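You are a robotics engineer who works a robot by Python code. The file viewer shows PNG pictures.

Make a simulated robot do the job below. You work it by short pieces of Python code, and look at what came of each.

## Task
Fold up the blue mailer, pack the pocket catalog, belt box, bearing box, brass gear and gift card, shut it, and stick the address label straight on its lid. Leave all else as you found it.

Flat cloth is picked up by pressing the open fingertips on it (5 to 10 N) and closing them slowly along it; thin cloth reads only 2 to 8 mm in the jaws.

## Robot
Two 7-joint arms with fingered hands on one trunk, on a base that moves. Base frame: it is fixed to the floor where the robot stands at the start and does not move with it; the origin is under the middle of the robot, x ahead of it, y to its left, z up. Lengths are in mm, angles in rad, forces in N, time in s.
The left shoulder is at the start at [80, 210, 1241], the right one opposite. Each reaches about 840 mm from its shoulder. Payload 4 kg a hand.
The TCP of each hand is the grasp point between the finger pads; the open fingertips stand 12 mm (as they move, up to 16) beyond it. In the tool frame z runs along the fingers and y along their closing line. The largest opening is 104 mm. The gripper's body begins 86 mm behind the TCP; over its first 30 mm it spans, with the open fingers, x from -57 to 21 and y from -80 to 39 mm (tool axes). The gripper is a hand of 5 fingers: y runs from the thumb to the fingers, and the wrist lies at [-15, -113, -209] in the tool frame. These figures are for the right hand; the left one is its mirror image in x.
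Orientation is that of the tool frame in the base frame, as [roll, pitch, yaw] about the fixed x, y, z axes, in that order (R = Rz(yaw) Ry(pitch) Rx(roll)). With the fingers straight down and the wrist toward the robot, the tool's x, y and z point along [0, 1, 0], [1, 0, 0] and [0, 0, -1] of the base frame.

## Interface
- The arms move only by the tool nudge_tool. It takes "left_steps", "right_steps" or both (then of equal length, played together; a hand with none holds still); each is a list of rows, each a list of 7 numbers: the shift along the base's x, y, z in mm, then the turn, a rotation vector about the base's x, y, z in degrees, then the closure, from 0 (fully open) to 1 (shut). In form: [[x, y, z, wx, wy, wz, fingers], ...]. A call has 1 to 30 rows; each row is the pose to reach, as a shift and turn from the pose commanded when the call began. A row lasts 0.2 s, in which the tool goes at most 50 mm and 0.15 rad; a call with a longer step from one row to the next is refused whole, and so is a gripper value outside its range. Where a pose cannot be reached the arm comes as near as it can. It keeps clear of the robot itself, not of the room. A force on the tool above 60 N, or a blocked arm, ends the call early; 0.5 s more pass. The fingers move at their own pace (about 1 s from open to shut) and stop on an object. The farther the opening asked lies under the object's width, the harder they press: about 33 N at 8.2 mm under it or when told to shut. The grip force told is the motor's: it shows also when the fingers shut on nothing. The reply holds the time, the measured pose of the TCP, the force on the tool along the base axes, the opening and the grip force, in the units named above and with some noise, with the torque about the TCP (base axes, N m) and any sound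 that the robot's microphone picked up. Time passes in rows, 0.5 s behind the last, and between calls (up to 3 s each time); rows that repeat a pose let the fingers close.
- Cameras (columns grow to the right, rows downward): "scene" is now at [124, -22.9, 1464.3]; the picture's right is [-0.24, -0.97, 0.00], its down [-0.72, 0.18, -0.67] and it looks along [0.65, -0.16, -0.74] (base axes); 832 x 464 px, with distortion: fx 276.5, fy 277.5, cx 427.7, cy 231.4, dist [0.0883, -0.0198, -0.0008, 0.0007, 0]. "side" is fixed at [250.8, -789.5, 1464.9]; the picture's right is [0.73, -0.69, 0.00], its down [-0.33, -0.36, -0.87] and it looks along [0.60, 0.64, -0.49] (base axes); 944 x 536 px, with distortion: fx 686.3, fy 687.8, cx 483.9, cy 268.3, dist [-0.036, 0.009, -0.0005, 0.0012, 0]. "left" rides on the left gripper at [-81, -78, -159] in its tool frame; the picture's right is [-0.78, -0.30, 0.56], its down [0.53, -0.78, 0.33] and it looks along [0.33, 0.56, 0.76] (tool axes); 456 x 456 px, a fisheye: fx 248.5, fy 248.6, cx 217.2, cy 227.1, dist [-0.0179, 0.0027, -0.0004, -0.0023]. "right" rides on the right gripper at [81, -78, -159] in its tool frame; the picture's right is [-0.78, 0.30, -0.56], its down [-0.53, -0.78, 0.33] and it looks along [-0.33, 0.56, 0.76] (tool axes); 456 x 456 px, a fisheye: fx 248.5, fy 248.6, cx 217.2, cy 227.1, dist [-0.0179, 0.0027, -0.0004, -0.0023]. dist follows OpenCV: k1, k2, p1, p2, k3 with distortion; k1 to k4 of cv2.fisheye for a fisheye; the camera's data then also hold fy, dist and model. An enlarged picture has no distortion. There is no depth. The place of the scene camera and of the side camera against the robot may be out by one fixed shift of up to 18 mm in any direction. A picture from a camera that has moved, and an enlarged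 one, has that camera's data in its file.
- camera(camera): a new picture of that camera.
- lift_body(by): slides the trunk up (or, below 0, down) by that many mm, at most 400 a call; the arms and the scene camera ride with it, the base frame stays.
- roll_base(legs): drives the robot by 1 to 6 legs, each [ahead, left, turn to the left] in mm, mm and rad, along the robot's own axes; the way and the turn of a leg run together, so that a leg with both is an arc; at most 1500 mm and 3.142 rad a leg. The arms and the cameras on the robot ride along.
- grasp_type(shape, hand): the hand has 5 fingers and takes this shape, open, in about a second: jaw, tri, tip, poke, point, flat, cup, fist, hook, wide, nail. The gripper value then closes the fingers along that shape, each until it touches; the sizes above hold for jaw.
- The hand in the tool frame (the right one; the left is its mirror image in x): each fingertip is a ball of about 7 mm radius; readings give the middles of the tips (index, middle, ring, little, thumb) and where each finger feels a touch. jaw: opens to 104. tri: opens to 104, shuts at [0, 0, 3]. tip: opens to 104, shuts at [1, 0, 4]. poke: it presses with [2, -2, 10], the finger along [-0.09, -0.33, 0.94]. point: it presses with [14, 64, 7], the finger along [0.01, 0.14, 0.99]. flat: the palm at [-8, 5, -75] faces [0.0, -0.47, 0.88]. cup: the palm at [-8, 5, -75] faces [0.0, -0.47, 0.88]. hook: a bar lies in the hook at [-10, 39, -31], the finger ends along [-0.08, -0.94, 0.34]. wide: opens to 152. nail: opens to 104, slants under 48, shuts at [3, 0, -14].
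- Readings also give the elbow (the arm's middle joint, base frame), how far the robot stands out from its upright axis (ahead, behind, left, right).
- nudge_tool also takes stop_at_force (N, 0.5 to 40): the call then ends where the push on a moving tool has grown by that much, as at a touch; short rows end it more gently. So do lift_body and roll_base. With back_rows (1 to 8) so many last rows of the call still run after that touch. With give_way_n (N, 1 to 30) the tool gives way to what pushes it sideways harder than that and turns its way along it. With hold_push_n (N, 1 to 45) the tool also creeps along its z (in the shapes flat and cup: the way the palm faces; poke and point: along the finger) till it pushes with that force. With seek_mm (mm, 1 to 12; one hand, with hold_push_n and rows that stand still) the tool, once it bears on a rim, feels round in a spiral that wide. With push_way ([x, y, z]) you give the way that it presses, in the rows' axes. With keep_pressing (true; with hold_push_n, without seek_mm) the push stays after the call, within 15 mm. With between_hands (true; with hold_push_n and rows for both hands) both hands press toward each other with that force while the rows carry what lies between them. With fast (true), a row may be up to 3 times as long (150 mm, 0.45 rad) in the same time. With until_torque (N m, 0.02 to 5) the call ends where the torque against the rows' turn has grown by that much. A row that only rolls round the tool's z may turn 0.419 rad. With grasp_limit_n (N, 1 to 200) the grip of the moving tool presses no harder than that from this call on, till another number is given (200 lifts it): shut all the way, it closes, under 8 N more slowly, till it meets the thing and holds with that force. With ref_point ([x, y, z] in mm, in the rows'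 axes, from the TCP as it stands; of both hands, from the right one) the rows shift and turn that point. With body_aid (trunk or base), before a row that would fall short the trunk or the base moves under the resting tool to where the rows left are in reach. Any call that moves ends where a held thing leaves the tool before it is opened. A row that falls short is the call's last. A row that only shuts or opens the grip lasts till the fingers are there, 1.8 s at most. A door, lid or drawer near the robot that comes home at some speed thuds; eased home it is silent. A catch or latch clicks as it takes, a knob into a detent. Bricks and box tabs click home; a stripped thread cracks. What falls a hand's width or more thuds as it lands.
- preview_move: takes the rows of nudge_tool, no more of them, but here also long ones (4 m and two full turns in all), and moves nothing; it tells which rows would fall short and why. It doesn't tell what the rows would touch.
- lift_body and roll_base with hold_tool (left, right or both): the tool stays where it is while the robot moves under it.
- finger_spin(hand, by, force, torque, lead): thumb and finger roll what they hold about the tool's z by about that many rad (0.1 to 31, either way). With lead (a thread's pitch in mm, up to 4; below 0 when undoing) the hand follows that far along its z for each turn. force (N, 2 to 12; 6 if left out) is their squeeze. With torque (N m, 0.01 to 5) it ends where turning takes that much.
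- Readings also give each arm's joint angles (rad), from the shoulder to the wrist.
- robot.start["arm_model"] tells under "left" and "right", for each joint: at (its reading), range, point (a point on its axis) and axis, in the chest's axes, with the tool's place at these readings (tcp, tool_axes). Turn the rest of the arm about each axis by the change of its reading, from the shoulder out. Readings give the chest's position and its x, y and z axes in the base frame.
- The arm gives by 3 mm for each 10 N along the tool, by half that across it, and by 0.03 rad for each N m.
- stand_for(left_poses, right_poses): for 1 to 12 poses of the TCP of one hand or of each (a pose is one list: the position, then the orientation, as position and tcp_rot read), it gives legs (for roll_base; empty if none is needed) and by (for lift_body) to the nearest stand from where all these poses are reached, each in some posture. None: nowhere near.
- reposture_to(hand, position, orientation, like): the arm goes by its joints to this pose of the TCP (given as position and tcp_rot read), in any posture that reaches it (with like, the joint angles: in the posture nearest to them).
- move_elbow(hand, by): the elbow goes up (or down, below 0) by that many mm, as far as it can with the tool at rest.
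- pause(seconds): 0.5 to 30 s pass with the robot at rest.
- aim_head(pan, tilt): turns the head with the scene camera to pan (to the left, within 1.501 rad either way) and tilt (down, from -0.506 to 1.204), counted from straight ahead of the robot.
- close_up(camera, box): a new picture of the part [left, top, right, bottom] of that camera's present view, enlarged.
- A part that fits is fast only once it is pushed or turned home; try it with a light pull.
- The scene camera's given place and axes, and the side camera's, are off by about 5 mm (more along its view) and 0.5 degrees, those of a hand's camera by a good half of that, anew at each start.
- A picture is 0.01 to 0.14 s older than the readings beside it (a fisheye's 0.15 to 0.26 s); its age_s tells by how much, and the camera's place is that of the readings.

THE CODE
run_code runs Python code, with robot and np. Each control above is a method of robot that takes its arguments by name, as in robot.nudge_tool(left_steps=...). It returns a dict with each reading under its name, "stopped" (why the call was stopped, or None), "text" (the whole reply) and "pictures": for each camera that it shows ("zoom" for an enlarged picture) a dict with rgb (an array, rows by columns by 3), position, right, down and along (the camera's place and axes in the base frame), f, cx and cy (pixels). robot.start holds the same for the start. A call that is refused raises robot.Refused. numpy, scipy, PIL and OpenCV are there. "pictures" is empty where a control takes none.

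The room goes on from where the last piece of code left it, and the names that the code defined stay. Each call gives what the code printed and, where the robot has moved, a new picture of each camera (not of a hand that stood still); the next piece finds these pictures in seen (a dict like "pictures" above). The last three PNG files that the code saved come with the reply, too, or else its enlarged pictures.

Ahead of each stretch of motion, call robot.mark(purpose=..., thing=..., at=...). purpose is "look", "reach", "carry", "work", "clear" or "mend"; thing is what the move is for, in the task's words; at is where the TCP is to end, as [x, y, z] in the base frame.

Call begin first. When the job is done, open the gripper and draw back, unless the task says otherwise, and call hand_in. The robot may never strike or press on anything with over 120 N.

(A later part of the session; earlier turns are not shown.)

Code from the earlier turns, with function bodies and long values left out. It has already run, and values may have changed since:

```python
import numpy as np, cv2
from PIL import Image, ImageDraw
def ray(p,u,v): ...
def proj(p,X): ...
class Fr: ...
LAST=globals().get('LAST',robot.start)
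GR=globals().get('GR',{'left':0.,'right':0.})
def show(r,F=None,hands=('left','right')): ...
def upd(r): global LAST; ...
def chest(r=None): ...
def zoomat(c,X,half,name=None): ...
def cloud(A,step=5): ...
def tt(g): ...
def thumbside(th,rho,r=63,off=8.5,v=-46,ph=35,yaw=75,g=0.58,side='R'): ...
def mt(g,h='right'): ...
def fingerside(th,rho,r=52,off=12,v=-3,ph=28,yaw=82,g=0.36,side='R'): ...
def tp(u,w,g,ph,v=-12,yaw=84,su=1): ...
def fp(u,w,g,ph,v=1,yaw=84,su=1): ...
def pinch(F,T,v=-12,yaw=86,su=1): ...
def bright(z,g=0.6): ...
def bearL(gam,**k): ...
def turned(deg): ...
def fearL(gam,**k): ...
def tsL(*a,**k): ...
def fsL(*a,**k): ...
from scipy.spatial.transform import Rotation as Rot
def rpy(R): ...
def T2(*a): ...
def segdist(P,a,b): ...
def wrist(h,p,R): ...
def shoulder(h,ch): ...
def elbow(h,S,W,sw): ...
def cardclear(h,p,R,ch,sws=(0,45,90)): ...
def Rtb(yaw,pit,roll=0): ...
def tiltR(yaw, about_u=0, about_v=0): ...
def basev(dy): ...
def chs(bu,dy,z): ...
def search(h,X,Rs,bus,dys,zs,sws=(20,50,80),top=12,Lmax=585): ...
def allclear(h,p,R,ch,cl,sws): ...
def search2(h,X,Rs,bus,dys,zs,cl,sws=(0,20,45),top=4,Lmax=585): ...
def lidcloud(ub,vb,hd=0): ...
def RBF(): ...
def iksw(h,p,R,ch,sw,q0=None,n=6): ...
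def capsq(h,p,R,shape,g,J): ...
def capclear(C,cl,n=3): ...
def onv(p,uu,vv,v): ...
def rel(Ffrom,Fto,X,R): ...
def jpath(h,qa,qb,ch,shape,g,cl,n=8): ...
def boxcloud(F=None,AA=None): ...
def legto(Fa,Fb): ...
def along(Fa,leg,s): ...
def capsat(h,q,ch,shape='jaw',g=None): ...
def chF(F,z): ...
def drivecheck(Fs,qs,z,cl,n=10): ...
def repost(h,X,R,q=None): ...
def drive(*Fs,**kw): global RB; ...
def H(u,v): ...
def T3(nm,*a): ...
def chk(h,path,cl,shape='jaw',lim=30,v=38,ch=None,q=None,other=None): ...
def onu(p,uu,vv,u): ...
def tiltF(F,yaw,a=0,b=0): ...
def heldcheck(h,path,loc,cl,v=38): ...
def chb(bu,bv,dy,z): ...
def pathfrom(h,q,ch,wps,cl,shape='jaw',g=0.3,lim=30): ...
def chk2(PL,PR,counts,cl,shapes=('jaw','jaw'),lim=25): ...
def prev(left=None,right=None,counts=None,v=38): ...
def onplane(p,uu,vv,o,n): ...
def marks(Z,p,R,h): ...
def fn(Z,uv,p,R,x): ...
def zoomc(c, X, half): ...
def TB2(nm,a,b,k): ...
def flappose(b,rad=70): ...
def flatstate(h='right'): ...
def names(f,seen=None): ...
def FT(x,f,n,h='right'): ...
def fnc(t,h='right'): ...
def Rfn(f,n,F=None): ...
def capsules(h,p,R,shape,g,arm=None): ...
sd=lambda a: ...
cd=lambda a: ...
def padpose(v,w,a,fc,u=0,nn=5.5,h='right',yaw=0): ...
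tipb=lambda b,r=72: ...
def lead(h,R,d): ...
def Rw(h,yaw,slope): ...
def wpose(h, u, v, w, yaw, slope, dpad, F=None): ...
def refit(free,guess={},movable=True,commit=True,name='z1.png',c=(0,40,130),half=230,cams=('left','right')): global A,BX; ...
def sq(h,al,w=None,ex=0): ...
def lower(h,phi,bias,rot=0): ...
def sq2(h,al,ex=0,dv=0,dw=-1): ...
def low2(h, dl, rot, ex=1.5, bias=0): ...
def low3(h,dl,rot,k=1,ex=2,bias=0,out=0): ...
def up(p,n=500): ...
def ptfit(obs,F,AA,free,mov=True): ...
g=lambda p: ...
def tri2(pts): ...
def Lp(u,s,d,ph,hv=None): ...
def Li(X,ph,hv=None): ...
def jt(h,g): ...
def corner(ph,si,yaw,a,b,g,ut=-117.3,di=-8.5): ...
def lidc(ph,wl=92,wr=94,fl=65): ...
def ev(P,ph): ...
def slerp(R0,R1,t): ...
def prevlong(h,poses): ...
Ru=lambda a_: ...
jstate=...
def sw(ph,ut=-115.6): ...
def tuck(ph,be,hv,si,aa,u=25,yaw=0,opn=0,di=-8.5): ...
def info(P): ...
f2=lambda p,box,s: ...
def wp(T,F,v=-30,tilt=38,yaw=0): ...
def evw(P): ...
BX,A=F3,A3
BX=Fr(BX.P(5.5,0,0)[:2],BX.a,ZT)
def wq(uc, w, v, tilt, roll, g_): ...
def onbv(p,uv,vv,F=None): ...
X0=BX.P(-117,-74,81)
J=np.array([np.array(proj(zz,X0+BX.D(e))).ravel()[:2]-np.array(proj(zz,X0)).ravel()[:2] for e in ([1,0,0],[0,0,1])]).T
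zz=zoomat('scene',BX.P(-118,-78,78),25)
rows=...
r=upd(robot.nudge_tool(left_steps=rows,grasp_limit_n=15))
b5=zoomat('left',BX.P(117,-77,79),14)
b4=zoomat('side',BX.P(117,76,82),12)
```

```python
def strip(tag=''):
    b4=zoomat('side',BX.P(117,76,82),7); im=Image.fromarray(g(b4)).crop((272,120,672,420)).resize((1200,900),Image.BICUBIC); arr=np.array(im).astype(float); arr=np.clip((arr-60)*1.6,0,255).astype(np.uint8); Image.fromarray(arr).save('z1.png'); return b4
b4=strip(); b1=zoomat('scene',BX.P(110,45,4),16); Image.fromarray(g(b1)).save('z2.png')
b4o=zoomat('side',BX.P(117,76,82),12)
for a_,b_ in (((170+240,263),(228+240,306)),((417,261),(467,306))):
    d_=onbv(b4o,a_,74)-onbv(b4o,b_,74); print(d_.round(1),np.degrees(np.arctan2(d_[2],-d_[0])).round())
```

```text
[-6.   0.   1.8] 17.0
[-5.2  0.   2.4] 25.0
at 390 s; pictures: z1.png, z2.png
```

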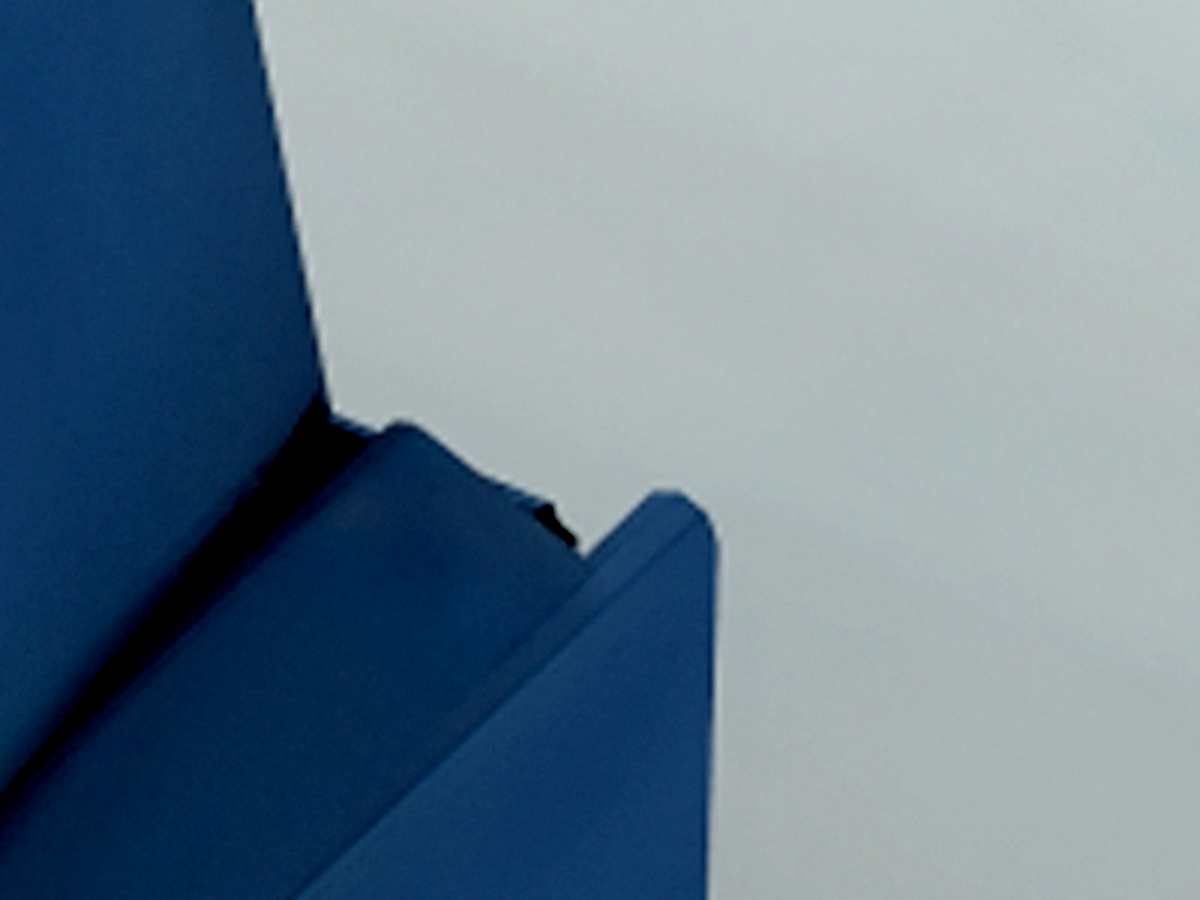

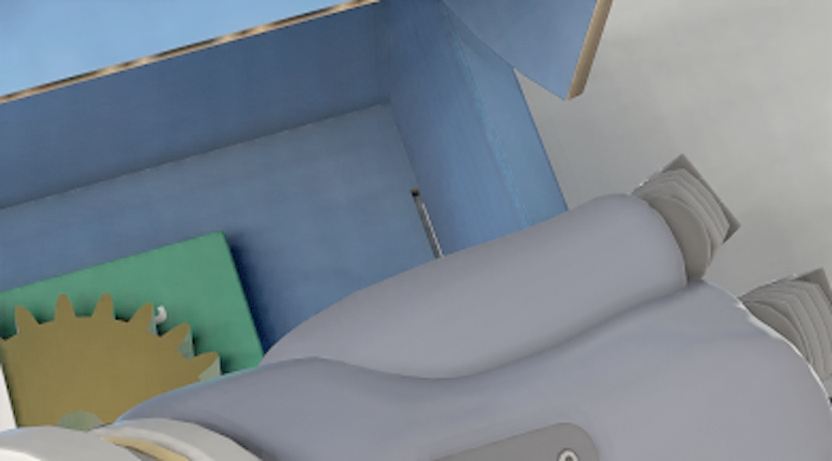

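```python
pc0=wq(109,38,-42,31,8,1.0)[0]+BX.D([-1.5,1,-10]); Rc0=wq(109,38,-42,31,8,1.0)[1]
def rel_rows(poses,p0,R0): return [[*map(float,p-p0),*map(float,np.degrees(Rot.from_matrix(R@R0.T).as_rotvec())),float(g_)] for p,R,g_ in poses]
P=[wq(110,29,-41,29,8,1.0),wq(112,29,-41,27,7,1.0),wq(113,29,-40,25,6,1.0),wq(113,29,-40,25,6,1.0)]
robot.mark(purpose='mend',thing='tabs of the right side wall',at=[float(x) for x in P[-1][0]])
r=upd(robot.nudge_tool(left_steps=rel_rows(P,pc0,Rc0),grasp_limit_n=5)); show(r,BX); jstate('left'); pc0,Rc0=P[-1][:2]
b4=strip(); b1=zoomat('scene',BX.P(110,45,4),16); Image.fromarray(g(b1)).save('z2.png')
```

```text
t 391.3 stopped: None
  left tcp [112.7 -42.7  35.2] F [ 2.4 -0.9  3.6] T [0.05, 0.04, -0.06] gap 10.5 grip 5.7 q [0.13, 1.15, -2.06, 1.34, 0.34, -0.32, 0.47]
  right tcp [ 25.4  14.1 207.4] F [-0.6 -1.5  2.4] T [-0.01, -0.01, -0.04] gap 59.1 grip 0.2 q [0.31, 1.74, -1.89, 1.48, 1.48, -1.15, 1.2]
   | left_touch: [[-6.0, 6.9, 2.4], [10.8, 6.4, 2.9], [27.0, 6.3, -1.1], [43.6, 7.3, -11.9], [0.7, -2.7, 1.8]]
   | right_touch: [-, [-11.7, 32.0, 8.4], -, -, [0.1, -35.5, 7.5]]
   | left joints allow a turn about the tool's z of: [0.349, -3.316]
left tips [[125.8, -47.0, 29.9], [126.0, -31.5, 37.5], [124.6, -18.8, 47.7], [123.9, -7.0, 65.2], [104.4, -40.1, 32.6]]
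  touch [[119.8, -47.4, 31.2], [119.4, -32.0, 37.8], [118.9, -19.0, 48.3], [118.7, -8.6, 65.2], [110.2, -41.1, 33.6]]
at 391 s; pictures: scene, right, left, side, z1.png, z2.png
```

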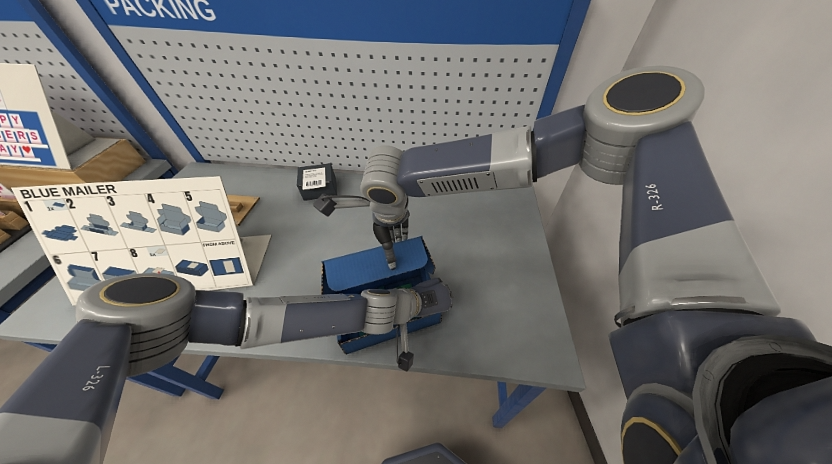

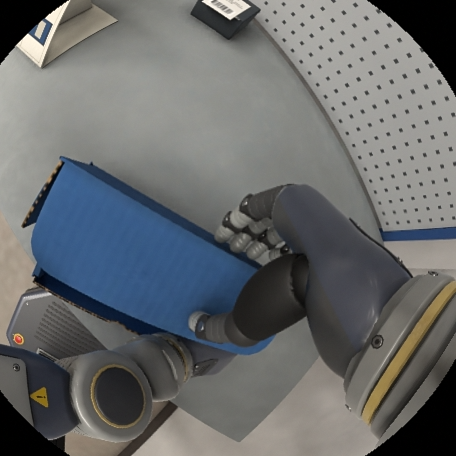

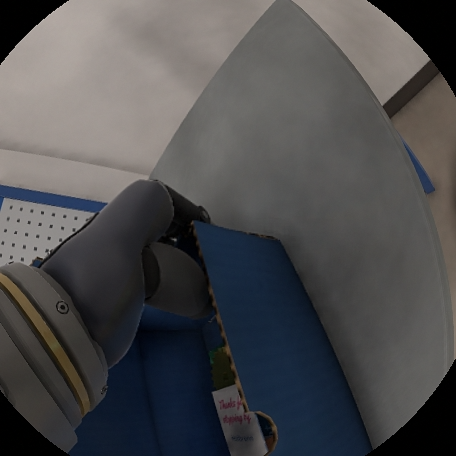

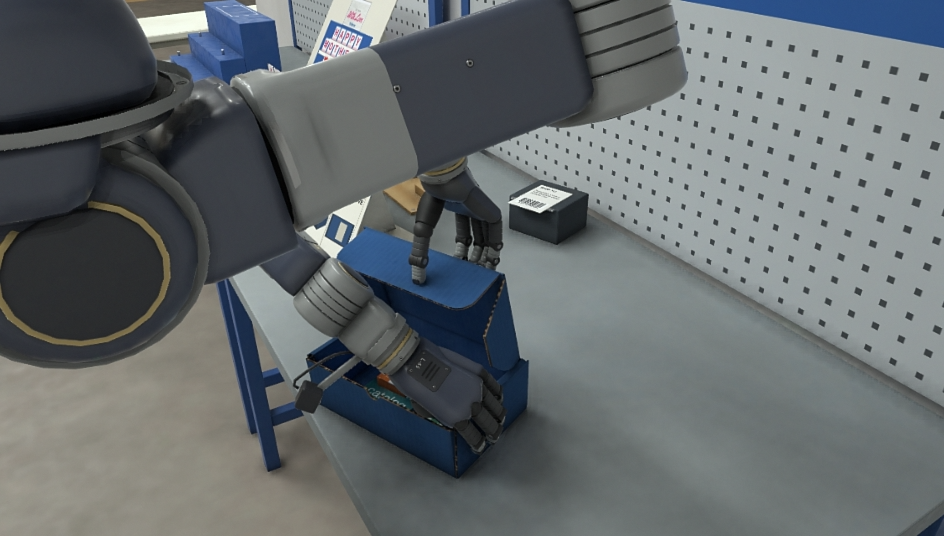

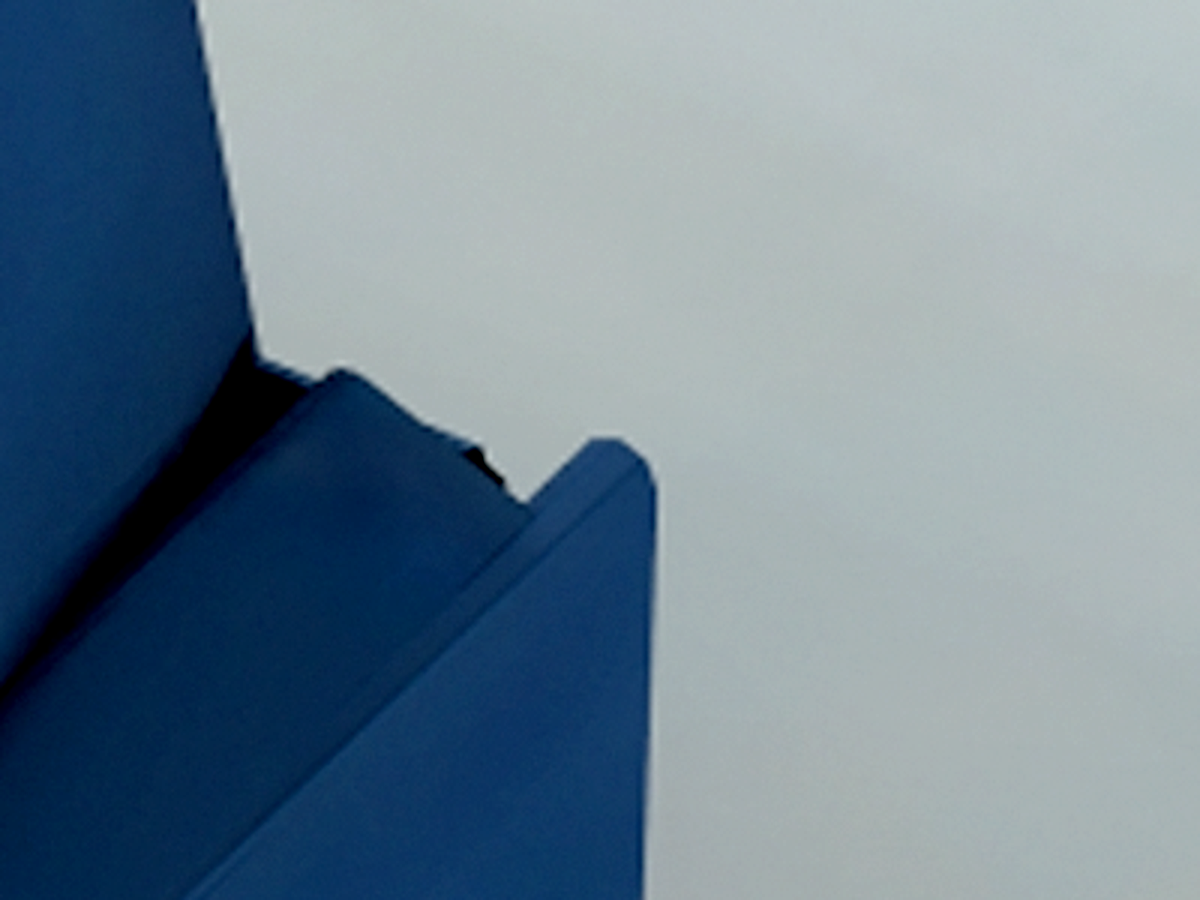

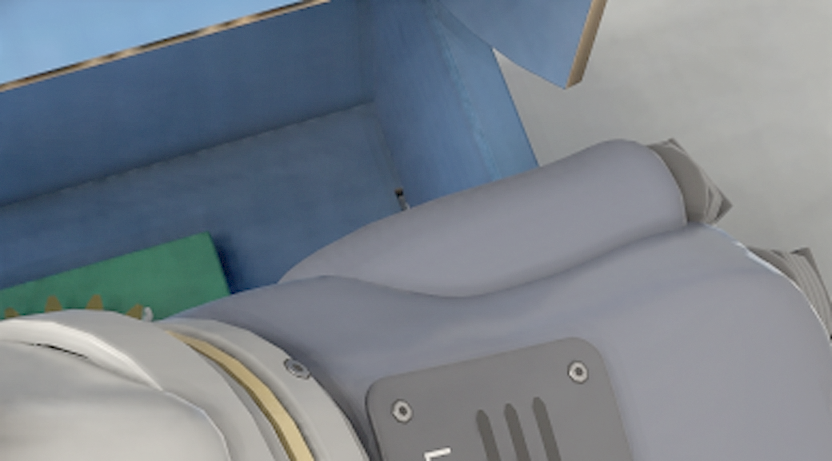

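```python
P=[wq(112.3,30,-40,25,6,0.89),wq(111.8,30,-40,25,6,0.87),wq(110.5,31,-40,25,6,0.84),wq(109,31,-40,25,6,0.81),wq(108,31,-40,25,6,0.79),wq(108,31,-40,25,6,0.79)]
r=upd(robot.nudge_tool(left_steps=rel_rows(P,pc0,Rc0))); GR['left']=0.79; show(r,BX); jstate('left'); pc0,Rc0=P[-1][:2]
b4=strip(); b1=zoomat('scene',BX.P(105,45,4),20); Image.fromarray(g(b1)).save('z2.png')
```

```text
t 393.0 stopped: None
  left tcp [108.1 -40.1  34.6] F [ 1.6  0.5 -0.6] T [-0.08, 0.03, -0.03] gap 23.3 grip 0.1 q [0.15, 1.16, -2.07, 1.35, 0.34, -0.32, 0.46]
  right tcp [ 25.6  14.3 207. ] F [-0.8 -1.   1.9] T [-0.05, -0.03, -0.02] gap 59.0 grip 0.0 q [0.31, 1.74, -1.89, 1.48, 1.48, -1.15, 1.2]
   | left_touch: [[-6.1, 11.3, 2.7], [10.9, 12.9, 3.5], -, [44.2, 13.0, -12.2], [0.8, -9.1, 3.7]]
   | right_touch: [-, [-10.5, 31.9, 8.0], -, -, [-0.2, -33.6, 8.3]]
   | left joints allow a turn about the tool's z of: [0.349, -3.316]
left tips [[127.8, -44.5, 30.5], [127.6, -29.5, 37.8], [125.2, -16.0, 47.7], [124.8, -6.2, 65.7], [92.2, -36.7, 31.6]]
  touch [[119.6, -45.0, 30.7], [121.3, -29.4, 37.3], None, [119.6, -5.8, 65.6], [99.4, -37.5, 30.7]]
at 393 s; pictures: scene, left, side, z1.png, z2.png
```

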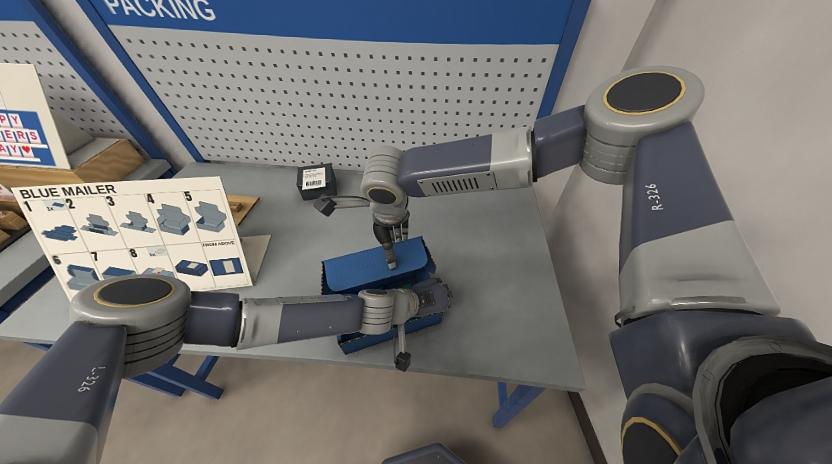

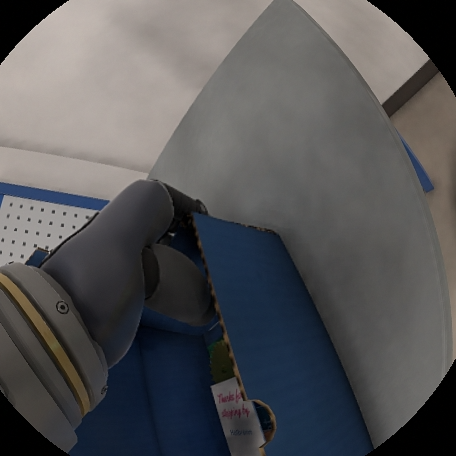

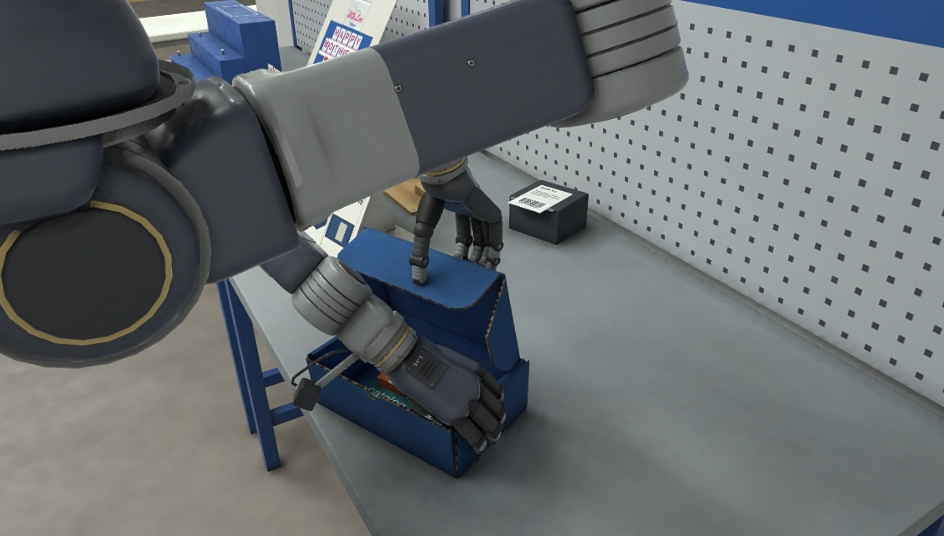

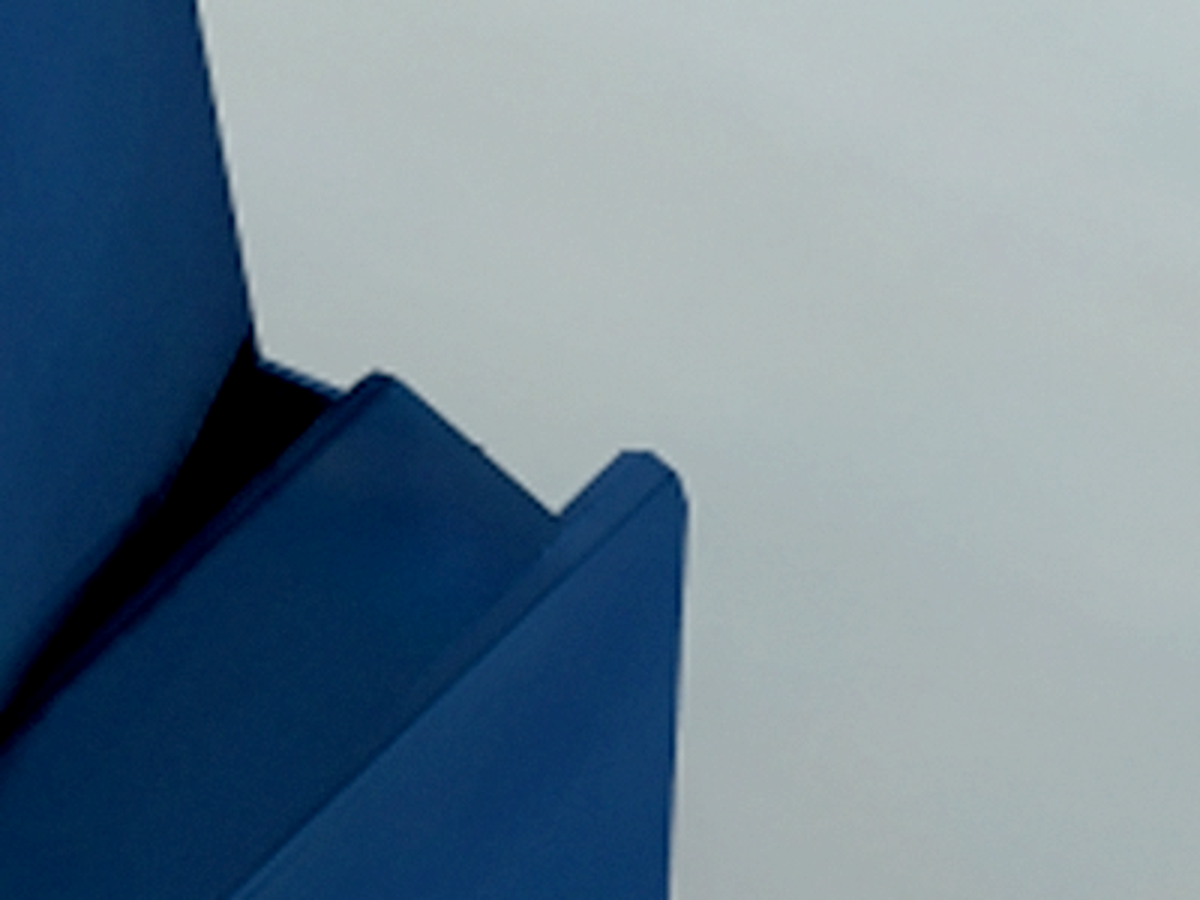

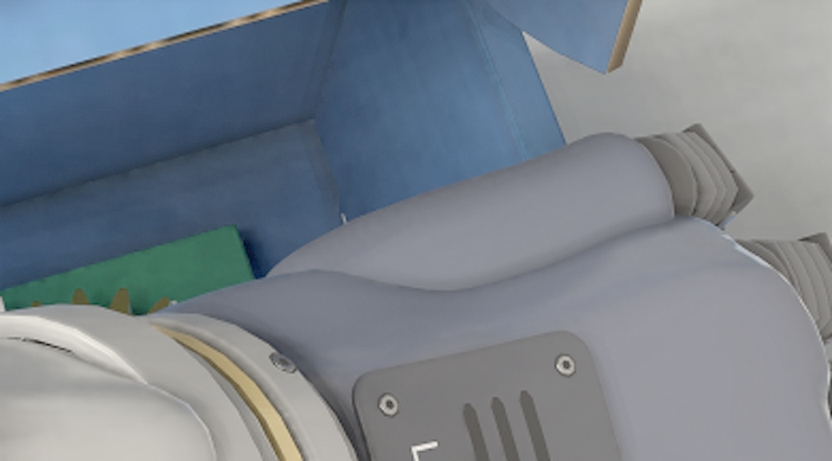

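```python
def wy(uc,w,v,tilt,roll,yaw,g_):
    R=Ru(tilt)@Rot.from_rotvec(np.radians(-roll)*BX.D([0,1,0])).as_matrix()@BX.R(-90+yaw,0,0)
    return BX.P(uc,v,w)-R@np.array([0,0,2.4]),R,g_
Pf=wy(112,55,-29,42,5,12,1.0); print('little',BX.inv(Pf[0]+Pf[1]@np.array([42,10,-12])).round(1),'ring',BX.inv(Pf[0]+Pf[1]@np.array([27,8,0])).round(1))
Cc=cloud(A,4); BOXC=np.vstack([BX.P(v) for k,v in Cc.items() if k not in ('innerR','sideR','frontR','backR','topR')]); CRt=capsat('right',LAST['right_joint angles'],chest())
print(evw(wy(112,55,-29,42,5,12,0.93))[:5]); print(evw(wy(112,46,-29,42,5,12,0.93))[:5])
P=[wy(111,38,-37,29,6,0,0.78),wy(113,47,-33,35,5,0,0.78),wy(114,55,-30,40,5,2,0.78),wy(114,57,-29,42,5,7,0.82),wy(113,57,-29,42,5,12,0.88),wy(112,57,-29,42,5,12,0.95),wy(112,56,-29,42,5,12,1.0),wy(112,55,-29,42,5,12,1.0)]
rows=rel_rows(P,pc0,Rc0); t=robot.preview_move(left_steps=rows)['text']; print(t[:30])
if 'every row' in t:
    robot.mark(purpose='mend',thing='tabs of the right side wall',at=[float(x) for x in P[-1][0]])
    r=upd(robot.nudge_tool(left_steps=rows,grasp_limit_n=14)); GR['left']=1.0; show(r,BX); jstate('left'); pc0,Rc0=P[-1][:2]
    b5=zoomat('left',BX.P(113,-30,85),22); b6=zoomat('side',BX.P(114,-5,85),30); b7=zoomat('scene',BX.P(114,0,85),25)
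    Image.fromarray(np.hstack([g(b6)[:456,200:750],g(b5)])).save('z1.png'); Image.fromarray(g(b7)).save('z2.png')
```

```text
little [111.8  -6.6  94.6] ring [114.   -9.9  75.7]
([124.0, -32.0, 53.0], 0.93, [(3, 'little'), (4, 'littletip'), (4, 'thumbbase')], (65, 'palm', 'thumbtip'), 0)
([124.0, -32.0, 44.0], 0.93, [(-2, 'thumbbase'), (7, 'thumb'), (9, 'little')], (72, 'palm', 'thumbtip'), 0)
every row is in reach
left fin
t 394.8 stopped: None
  left tcp [112.6 -31.3  57. ] F [ 2.6 -0.7  2.9] T [0.02, 0.07, -0.09] gap 18.0 grip 14.4 q [0.28, 0.79, -1.86, 1.45, -0.34, -0.6, 0.57]
  right tcp [ 25.7  14.3 206.9] F [-1.5 -0.3  2.3] T [-0.1, -0.01, -0.05] gap 59.4 grip 0.0 q [0.31, 1.74, -1.89, 1.48, 1.48, -1.15, 1.2]
   | left_touch: [[-4.1, 6.3, 2.4], [12.3, 8.6, 1.9], [27.7, 12.6, -0.3], -, [-0.6, -3.1, 1.1]]
   | right_touch: [-, -, -, -, [0.7, -35.0, 7.5]]
   | left joints allow a turn about the tool's z of: [0.873, -2.793]
left tips [[124.0, -33.5, 54.9], [125.5, -20.3, 65.0], [123.9, -9.4, 76.8], [115.2, -6.4, 96.3], [103.7, -31.6, 54.9]]
  touch [[119.9, -32.1, 53.9], [118.7, -20.1, 65.3], [119.2, -9.8, 77.6], None, [109.9, -31.3, 55.2]]
at 395 s; pictures: scene, left, side, z1.png, z2.png
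```

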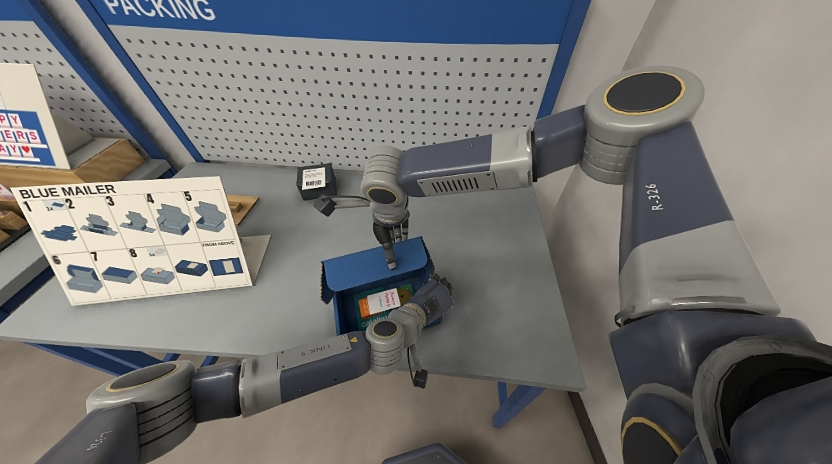

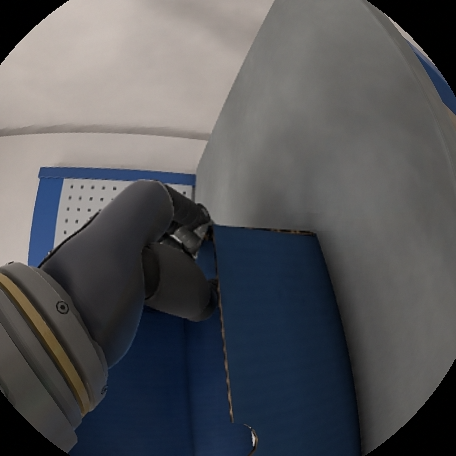

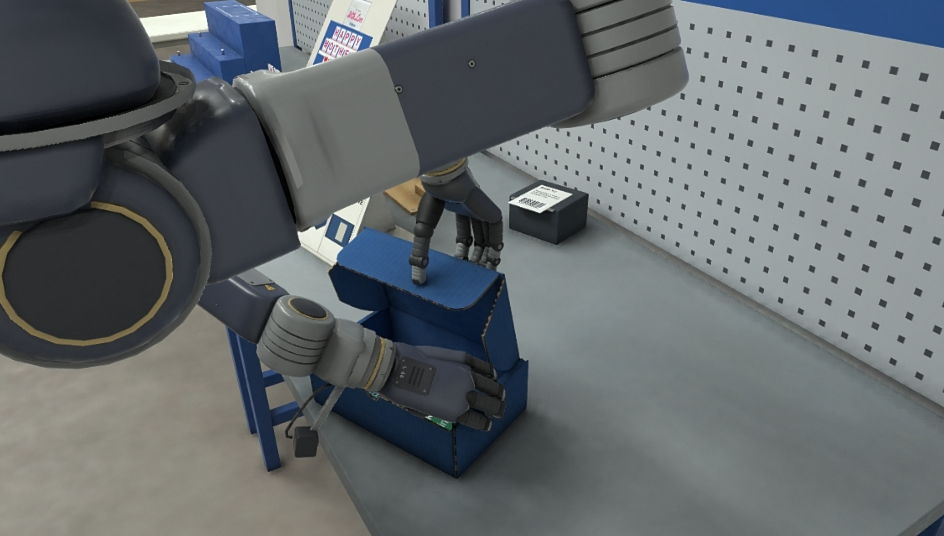

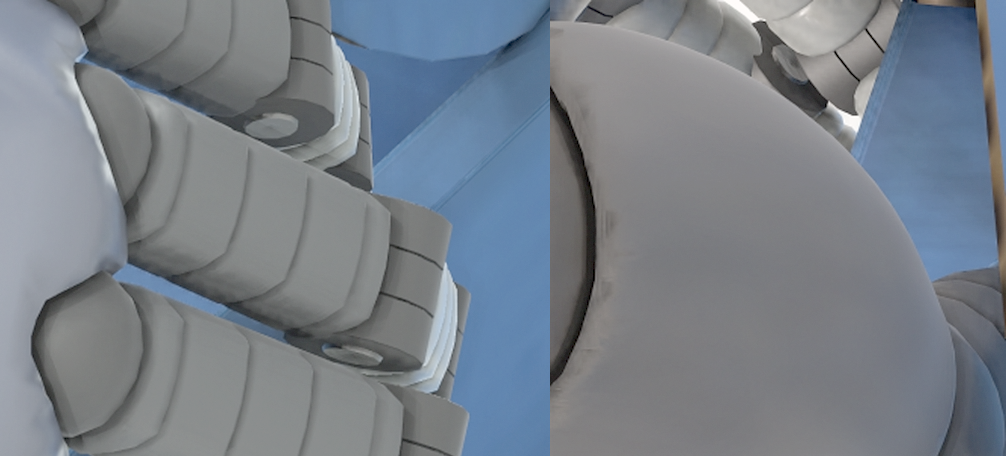

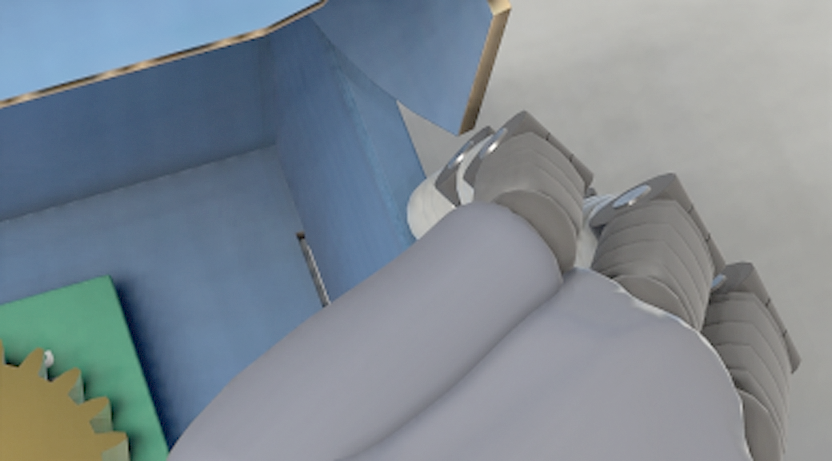

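```python
for a_ in ((112,49,-29,38,5,18),(112,44,-29,38,5,18),(112,49,-30,36,5,18),(112,44,-30,36,5,18)):
    Pf=wy(*a_,0.95); print(a_,BX.inv(Pf[0]+Pf[1]@np.array([42,13,-12])).round(1),evw(Pf)[2])
P=[wy(111,54,-29,40,5,16,1.0),wy(110.5,52,-29,38,5,19,1.0),wy(110.5,49,-29,38,5,19,1.0),wy(110.5,46,-29,38,5,19,1.0)]
robot.mark(purpose='mend',thing='tabs of the right side wall',at=[float(x) for x in P[-1][0]])
r=upd(robot.nudge_tool(left_steps=rel_rows(P,pc0,Rc0))); show(r,BX); jstate('left'); pc0,Rc0=P[-1][:2]
b4=strip(); b7=zoomat('scene',BX.P(114,0,85),25); Image.fromarray(g(b7)).save('z2.png')
```

```text
(112, 49, -29, 38, 5, 18) [110.1  -3.2  87.3] [(1, 'little'), (1, 'thumbbase'), (7, 'littletip')]
(112, 44, -29, 38, 5, 18) [110.1  -3.2  82.3] [(-2, 'thumbbase'), (3, 'little'), (7, 'thumb')]
(112, 49, -30, 36, 5, 18) [110.1  -2.8  86.4] [(0, 'little'), (3, 'thumbbase'), (7, 'littletip')]
(112, 44, -30, 36, 5, 18) [110.1  -2.8  81.4] [(0, 'thumbbase'), (2, 'little'), (8, 'thumb')]
t 396.1 stopped: None
  left tcp [111.8 -33.6  53.5] F [ 2.  -1.3 11.4] T [0.11, 0.11, -0.16] gap 14.8 grip 14.2 q [0.29, 0.73, -1.81, 1.44, -0.35, -0.61, 0.62]
  right tcp [ 25.4  13.8 207.1] F [-0.5 -0.3  2.7] T [-0.07, -0.01, -0.03] gap 61.5 grip 0.2 q [0.31, 1.74, -1.89, 1.48, 1.48, -1.15, 1.2]
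   | left_touch: [[-3.9, 6.2, 2.3], [12.7, 10.1, 3.3], [28.6, 15.8, -0.1], [55.6, 24.7, -42.2], [1.2, -2.8, 1.1]]
   | right_touch: [-, -, -, -, [0.1, -36.0, 8.1]]
   | left joints allow a turn about the tool's z of: [0.873, -2.793]
left tips [[122.4, -34.1, 51.2], [123.1, -21.0, 61.5], [122.5, -7.2, 74.0], [108.8, -5.8, 90.6], [103.3, -32.5, 51.9]]
  touch [[119.1, -33.9, 51.1], [117.7, -19.9, 60.8], [117.8, -8.8, 73.9], [113.8, -12.5, 124.4], [108.9, -32.5, 52.6]]
at 396 s; pictures: scene, left, side, z1.png, z2.png
```

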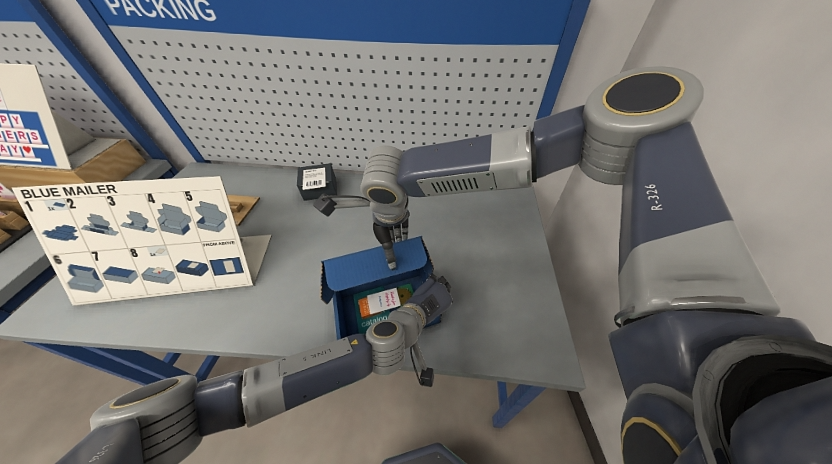

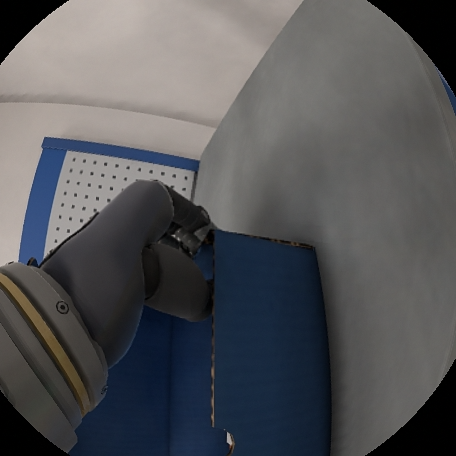

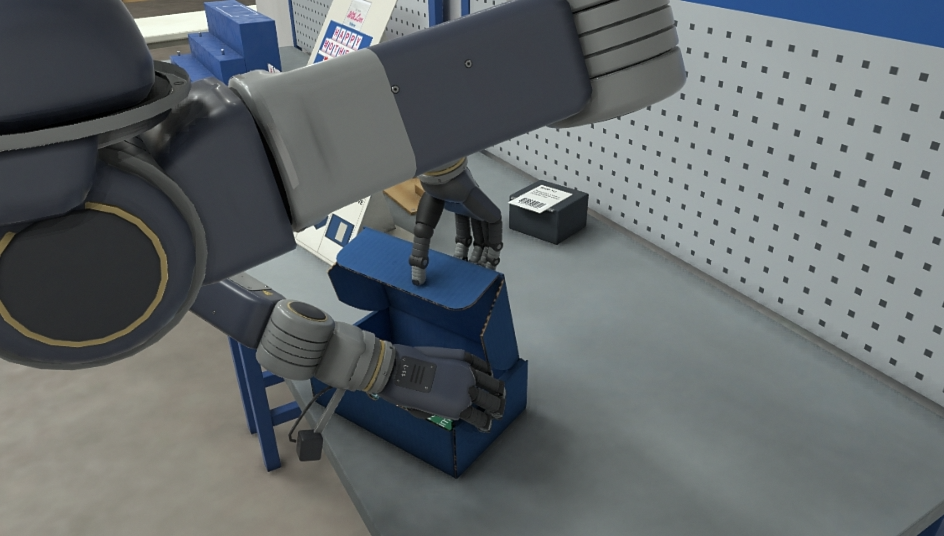

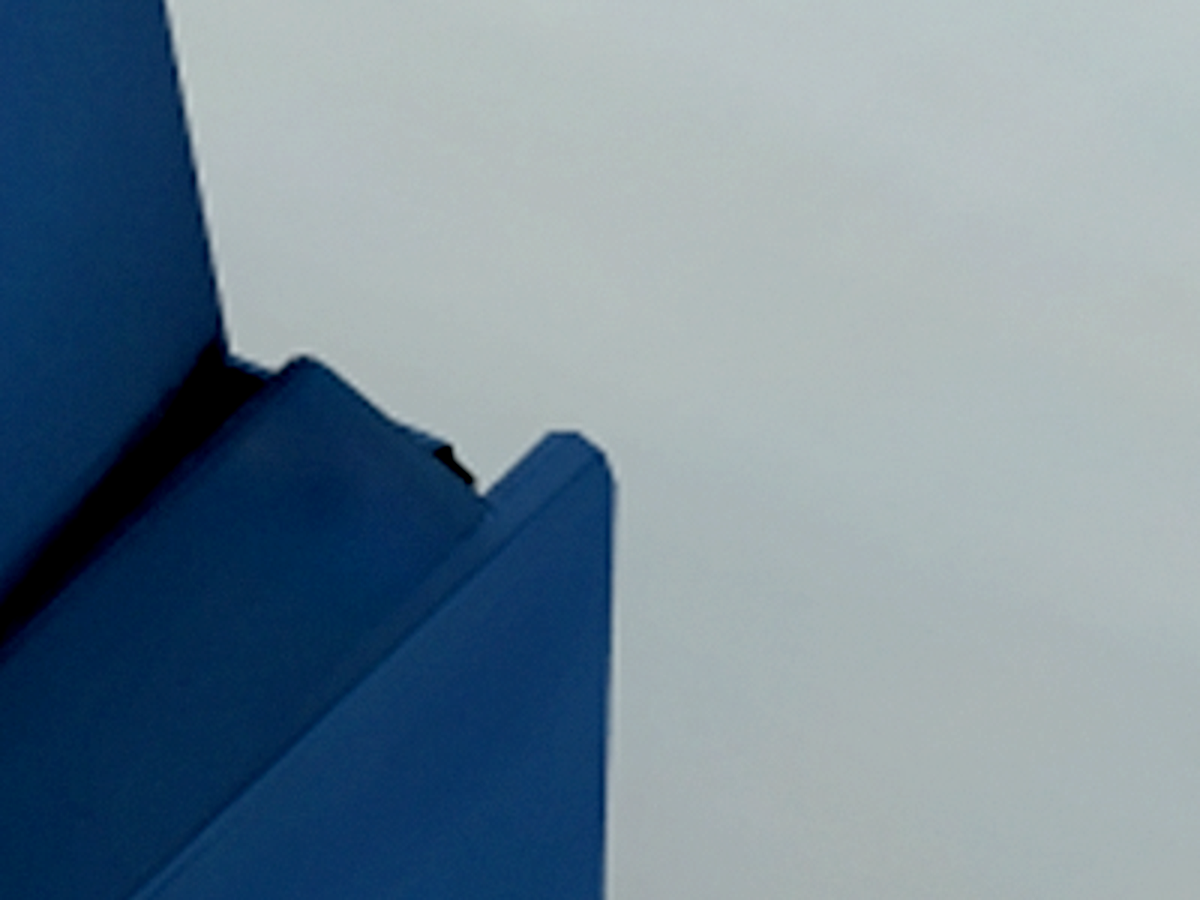

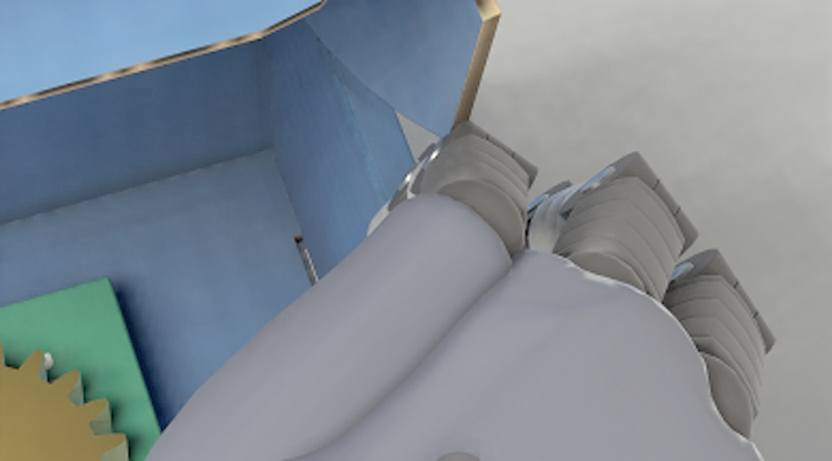

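```python
P=[wy(111,43,-29,38,5,18.5,1.0),wy(111,40,-29,38,5,18.5,1.0),wy(111,37,-29,38,5,18.5,1.0),wy(111,35,-29,38,5,18.5,1.0)]
r=upd(robot.nudge_tool(left_steps=rel_rows(P,pc0,Rc0))); show(r,BX); jstate('left'); pc0,Rc0=P[-1][:2]
b4=strip(); b7=zoomat('scene',BX.P(114,0,85),25); Image.fromarray(g(b7)).save('z2.png')
```

```text
t 397.2 stopped: None
  left tcp [112.8 -32.3  48.1] F [ 0.3 -4.6 22.5] T [0.37, 0.17, -0.1] gap 15.1 grip 13.9 q [0.28, 0.72, -1.81, 1.42, -0.4, -0.6, 0.65]
  right tcp [ 25.8  12.8 206.4] F [ 0.1 -0.4  1.2] T [-0.04, 0.02, 0.0] gap 59.6 grip 0.0 q [0.31, 1.74, -1.89, 1.47, 1.48, -1.15, 1.19]
   | left_touch: [[-4.2, 5.1, 2.3], [12.9, 10.5, 3.0], [28.8, 16.0, -0.3], [42.2, 15.5, -6.4], [1.7, -1.6, 0.6]]
   | right_touch: [-, [-12.2, 32.2, 7.8], -, -, [0.3, -35.0, 8.4]]
   | left joints allow a turn about the tool's z of: [0.873, -2.793]
left tips [[125.0, -33.5, 45.7], [123.4, -18.7, 55.5], [123.3, -7.6, 68.4], [110.3, -2.9, 86.7], [105.7, -31.5, 47.9]]
  touch [[119.1, -33.1, 45.3], [118.9, -18.7, 56.1], [118.8, -7.8, 69.2], [113.5, -1.6, 81.5], [110.8, -31.0, 48.2]]
at 397 s; pictures: scene, left, side, z1.png, z2.png
```

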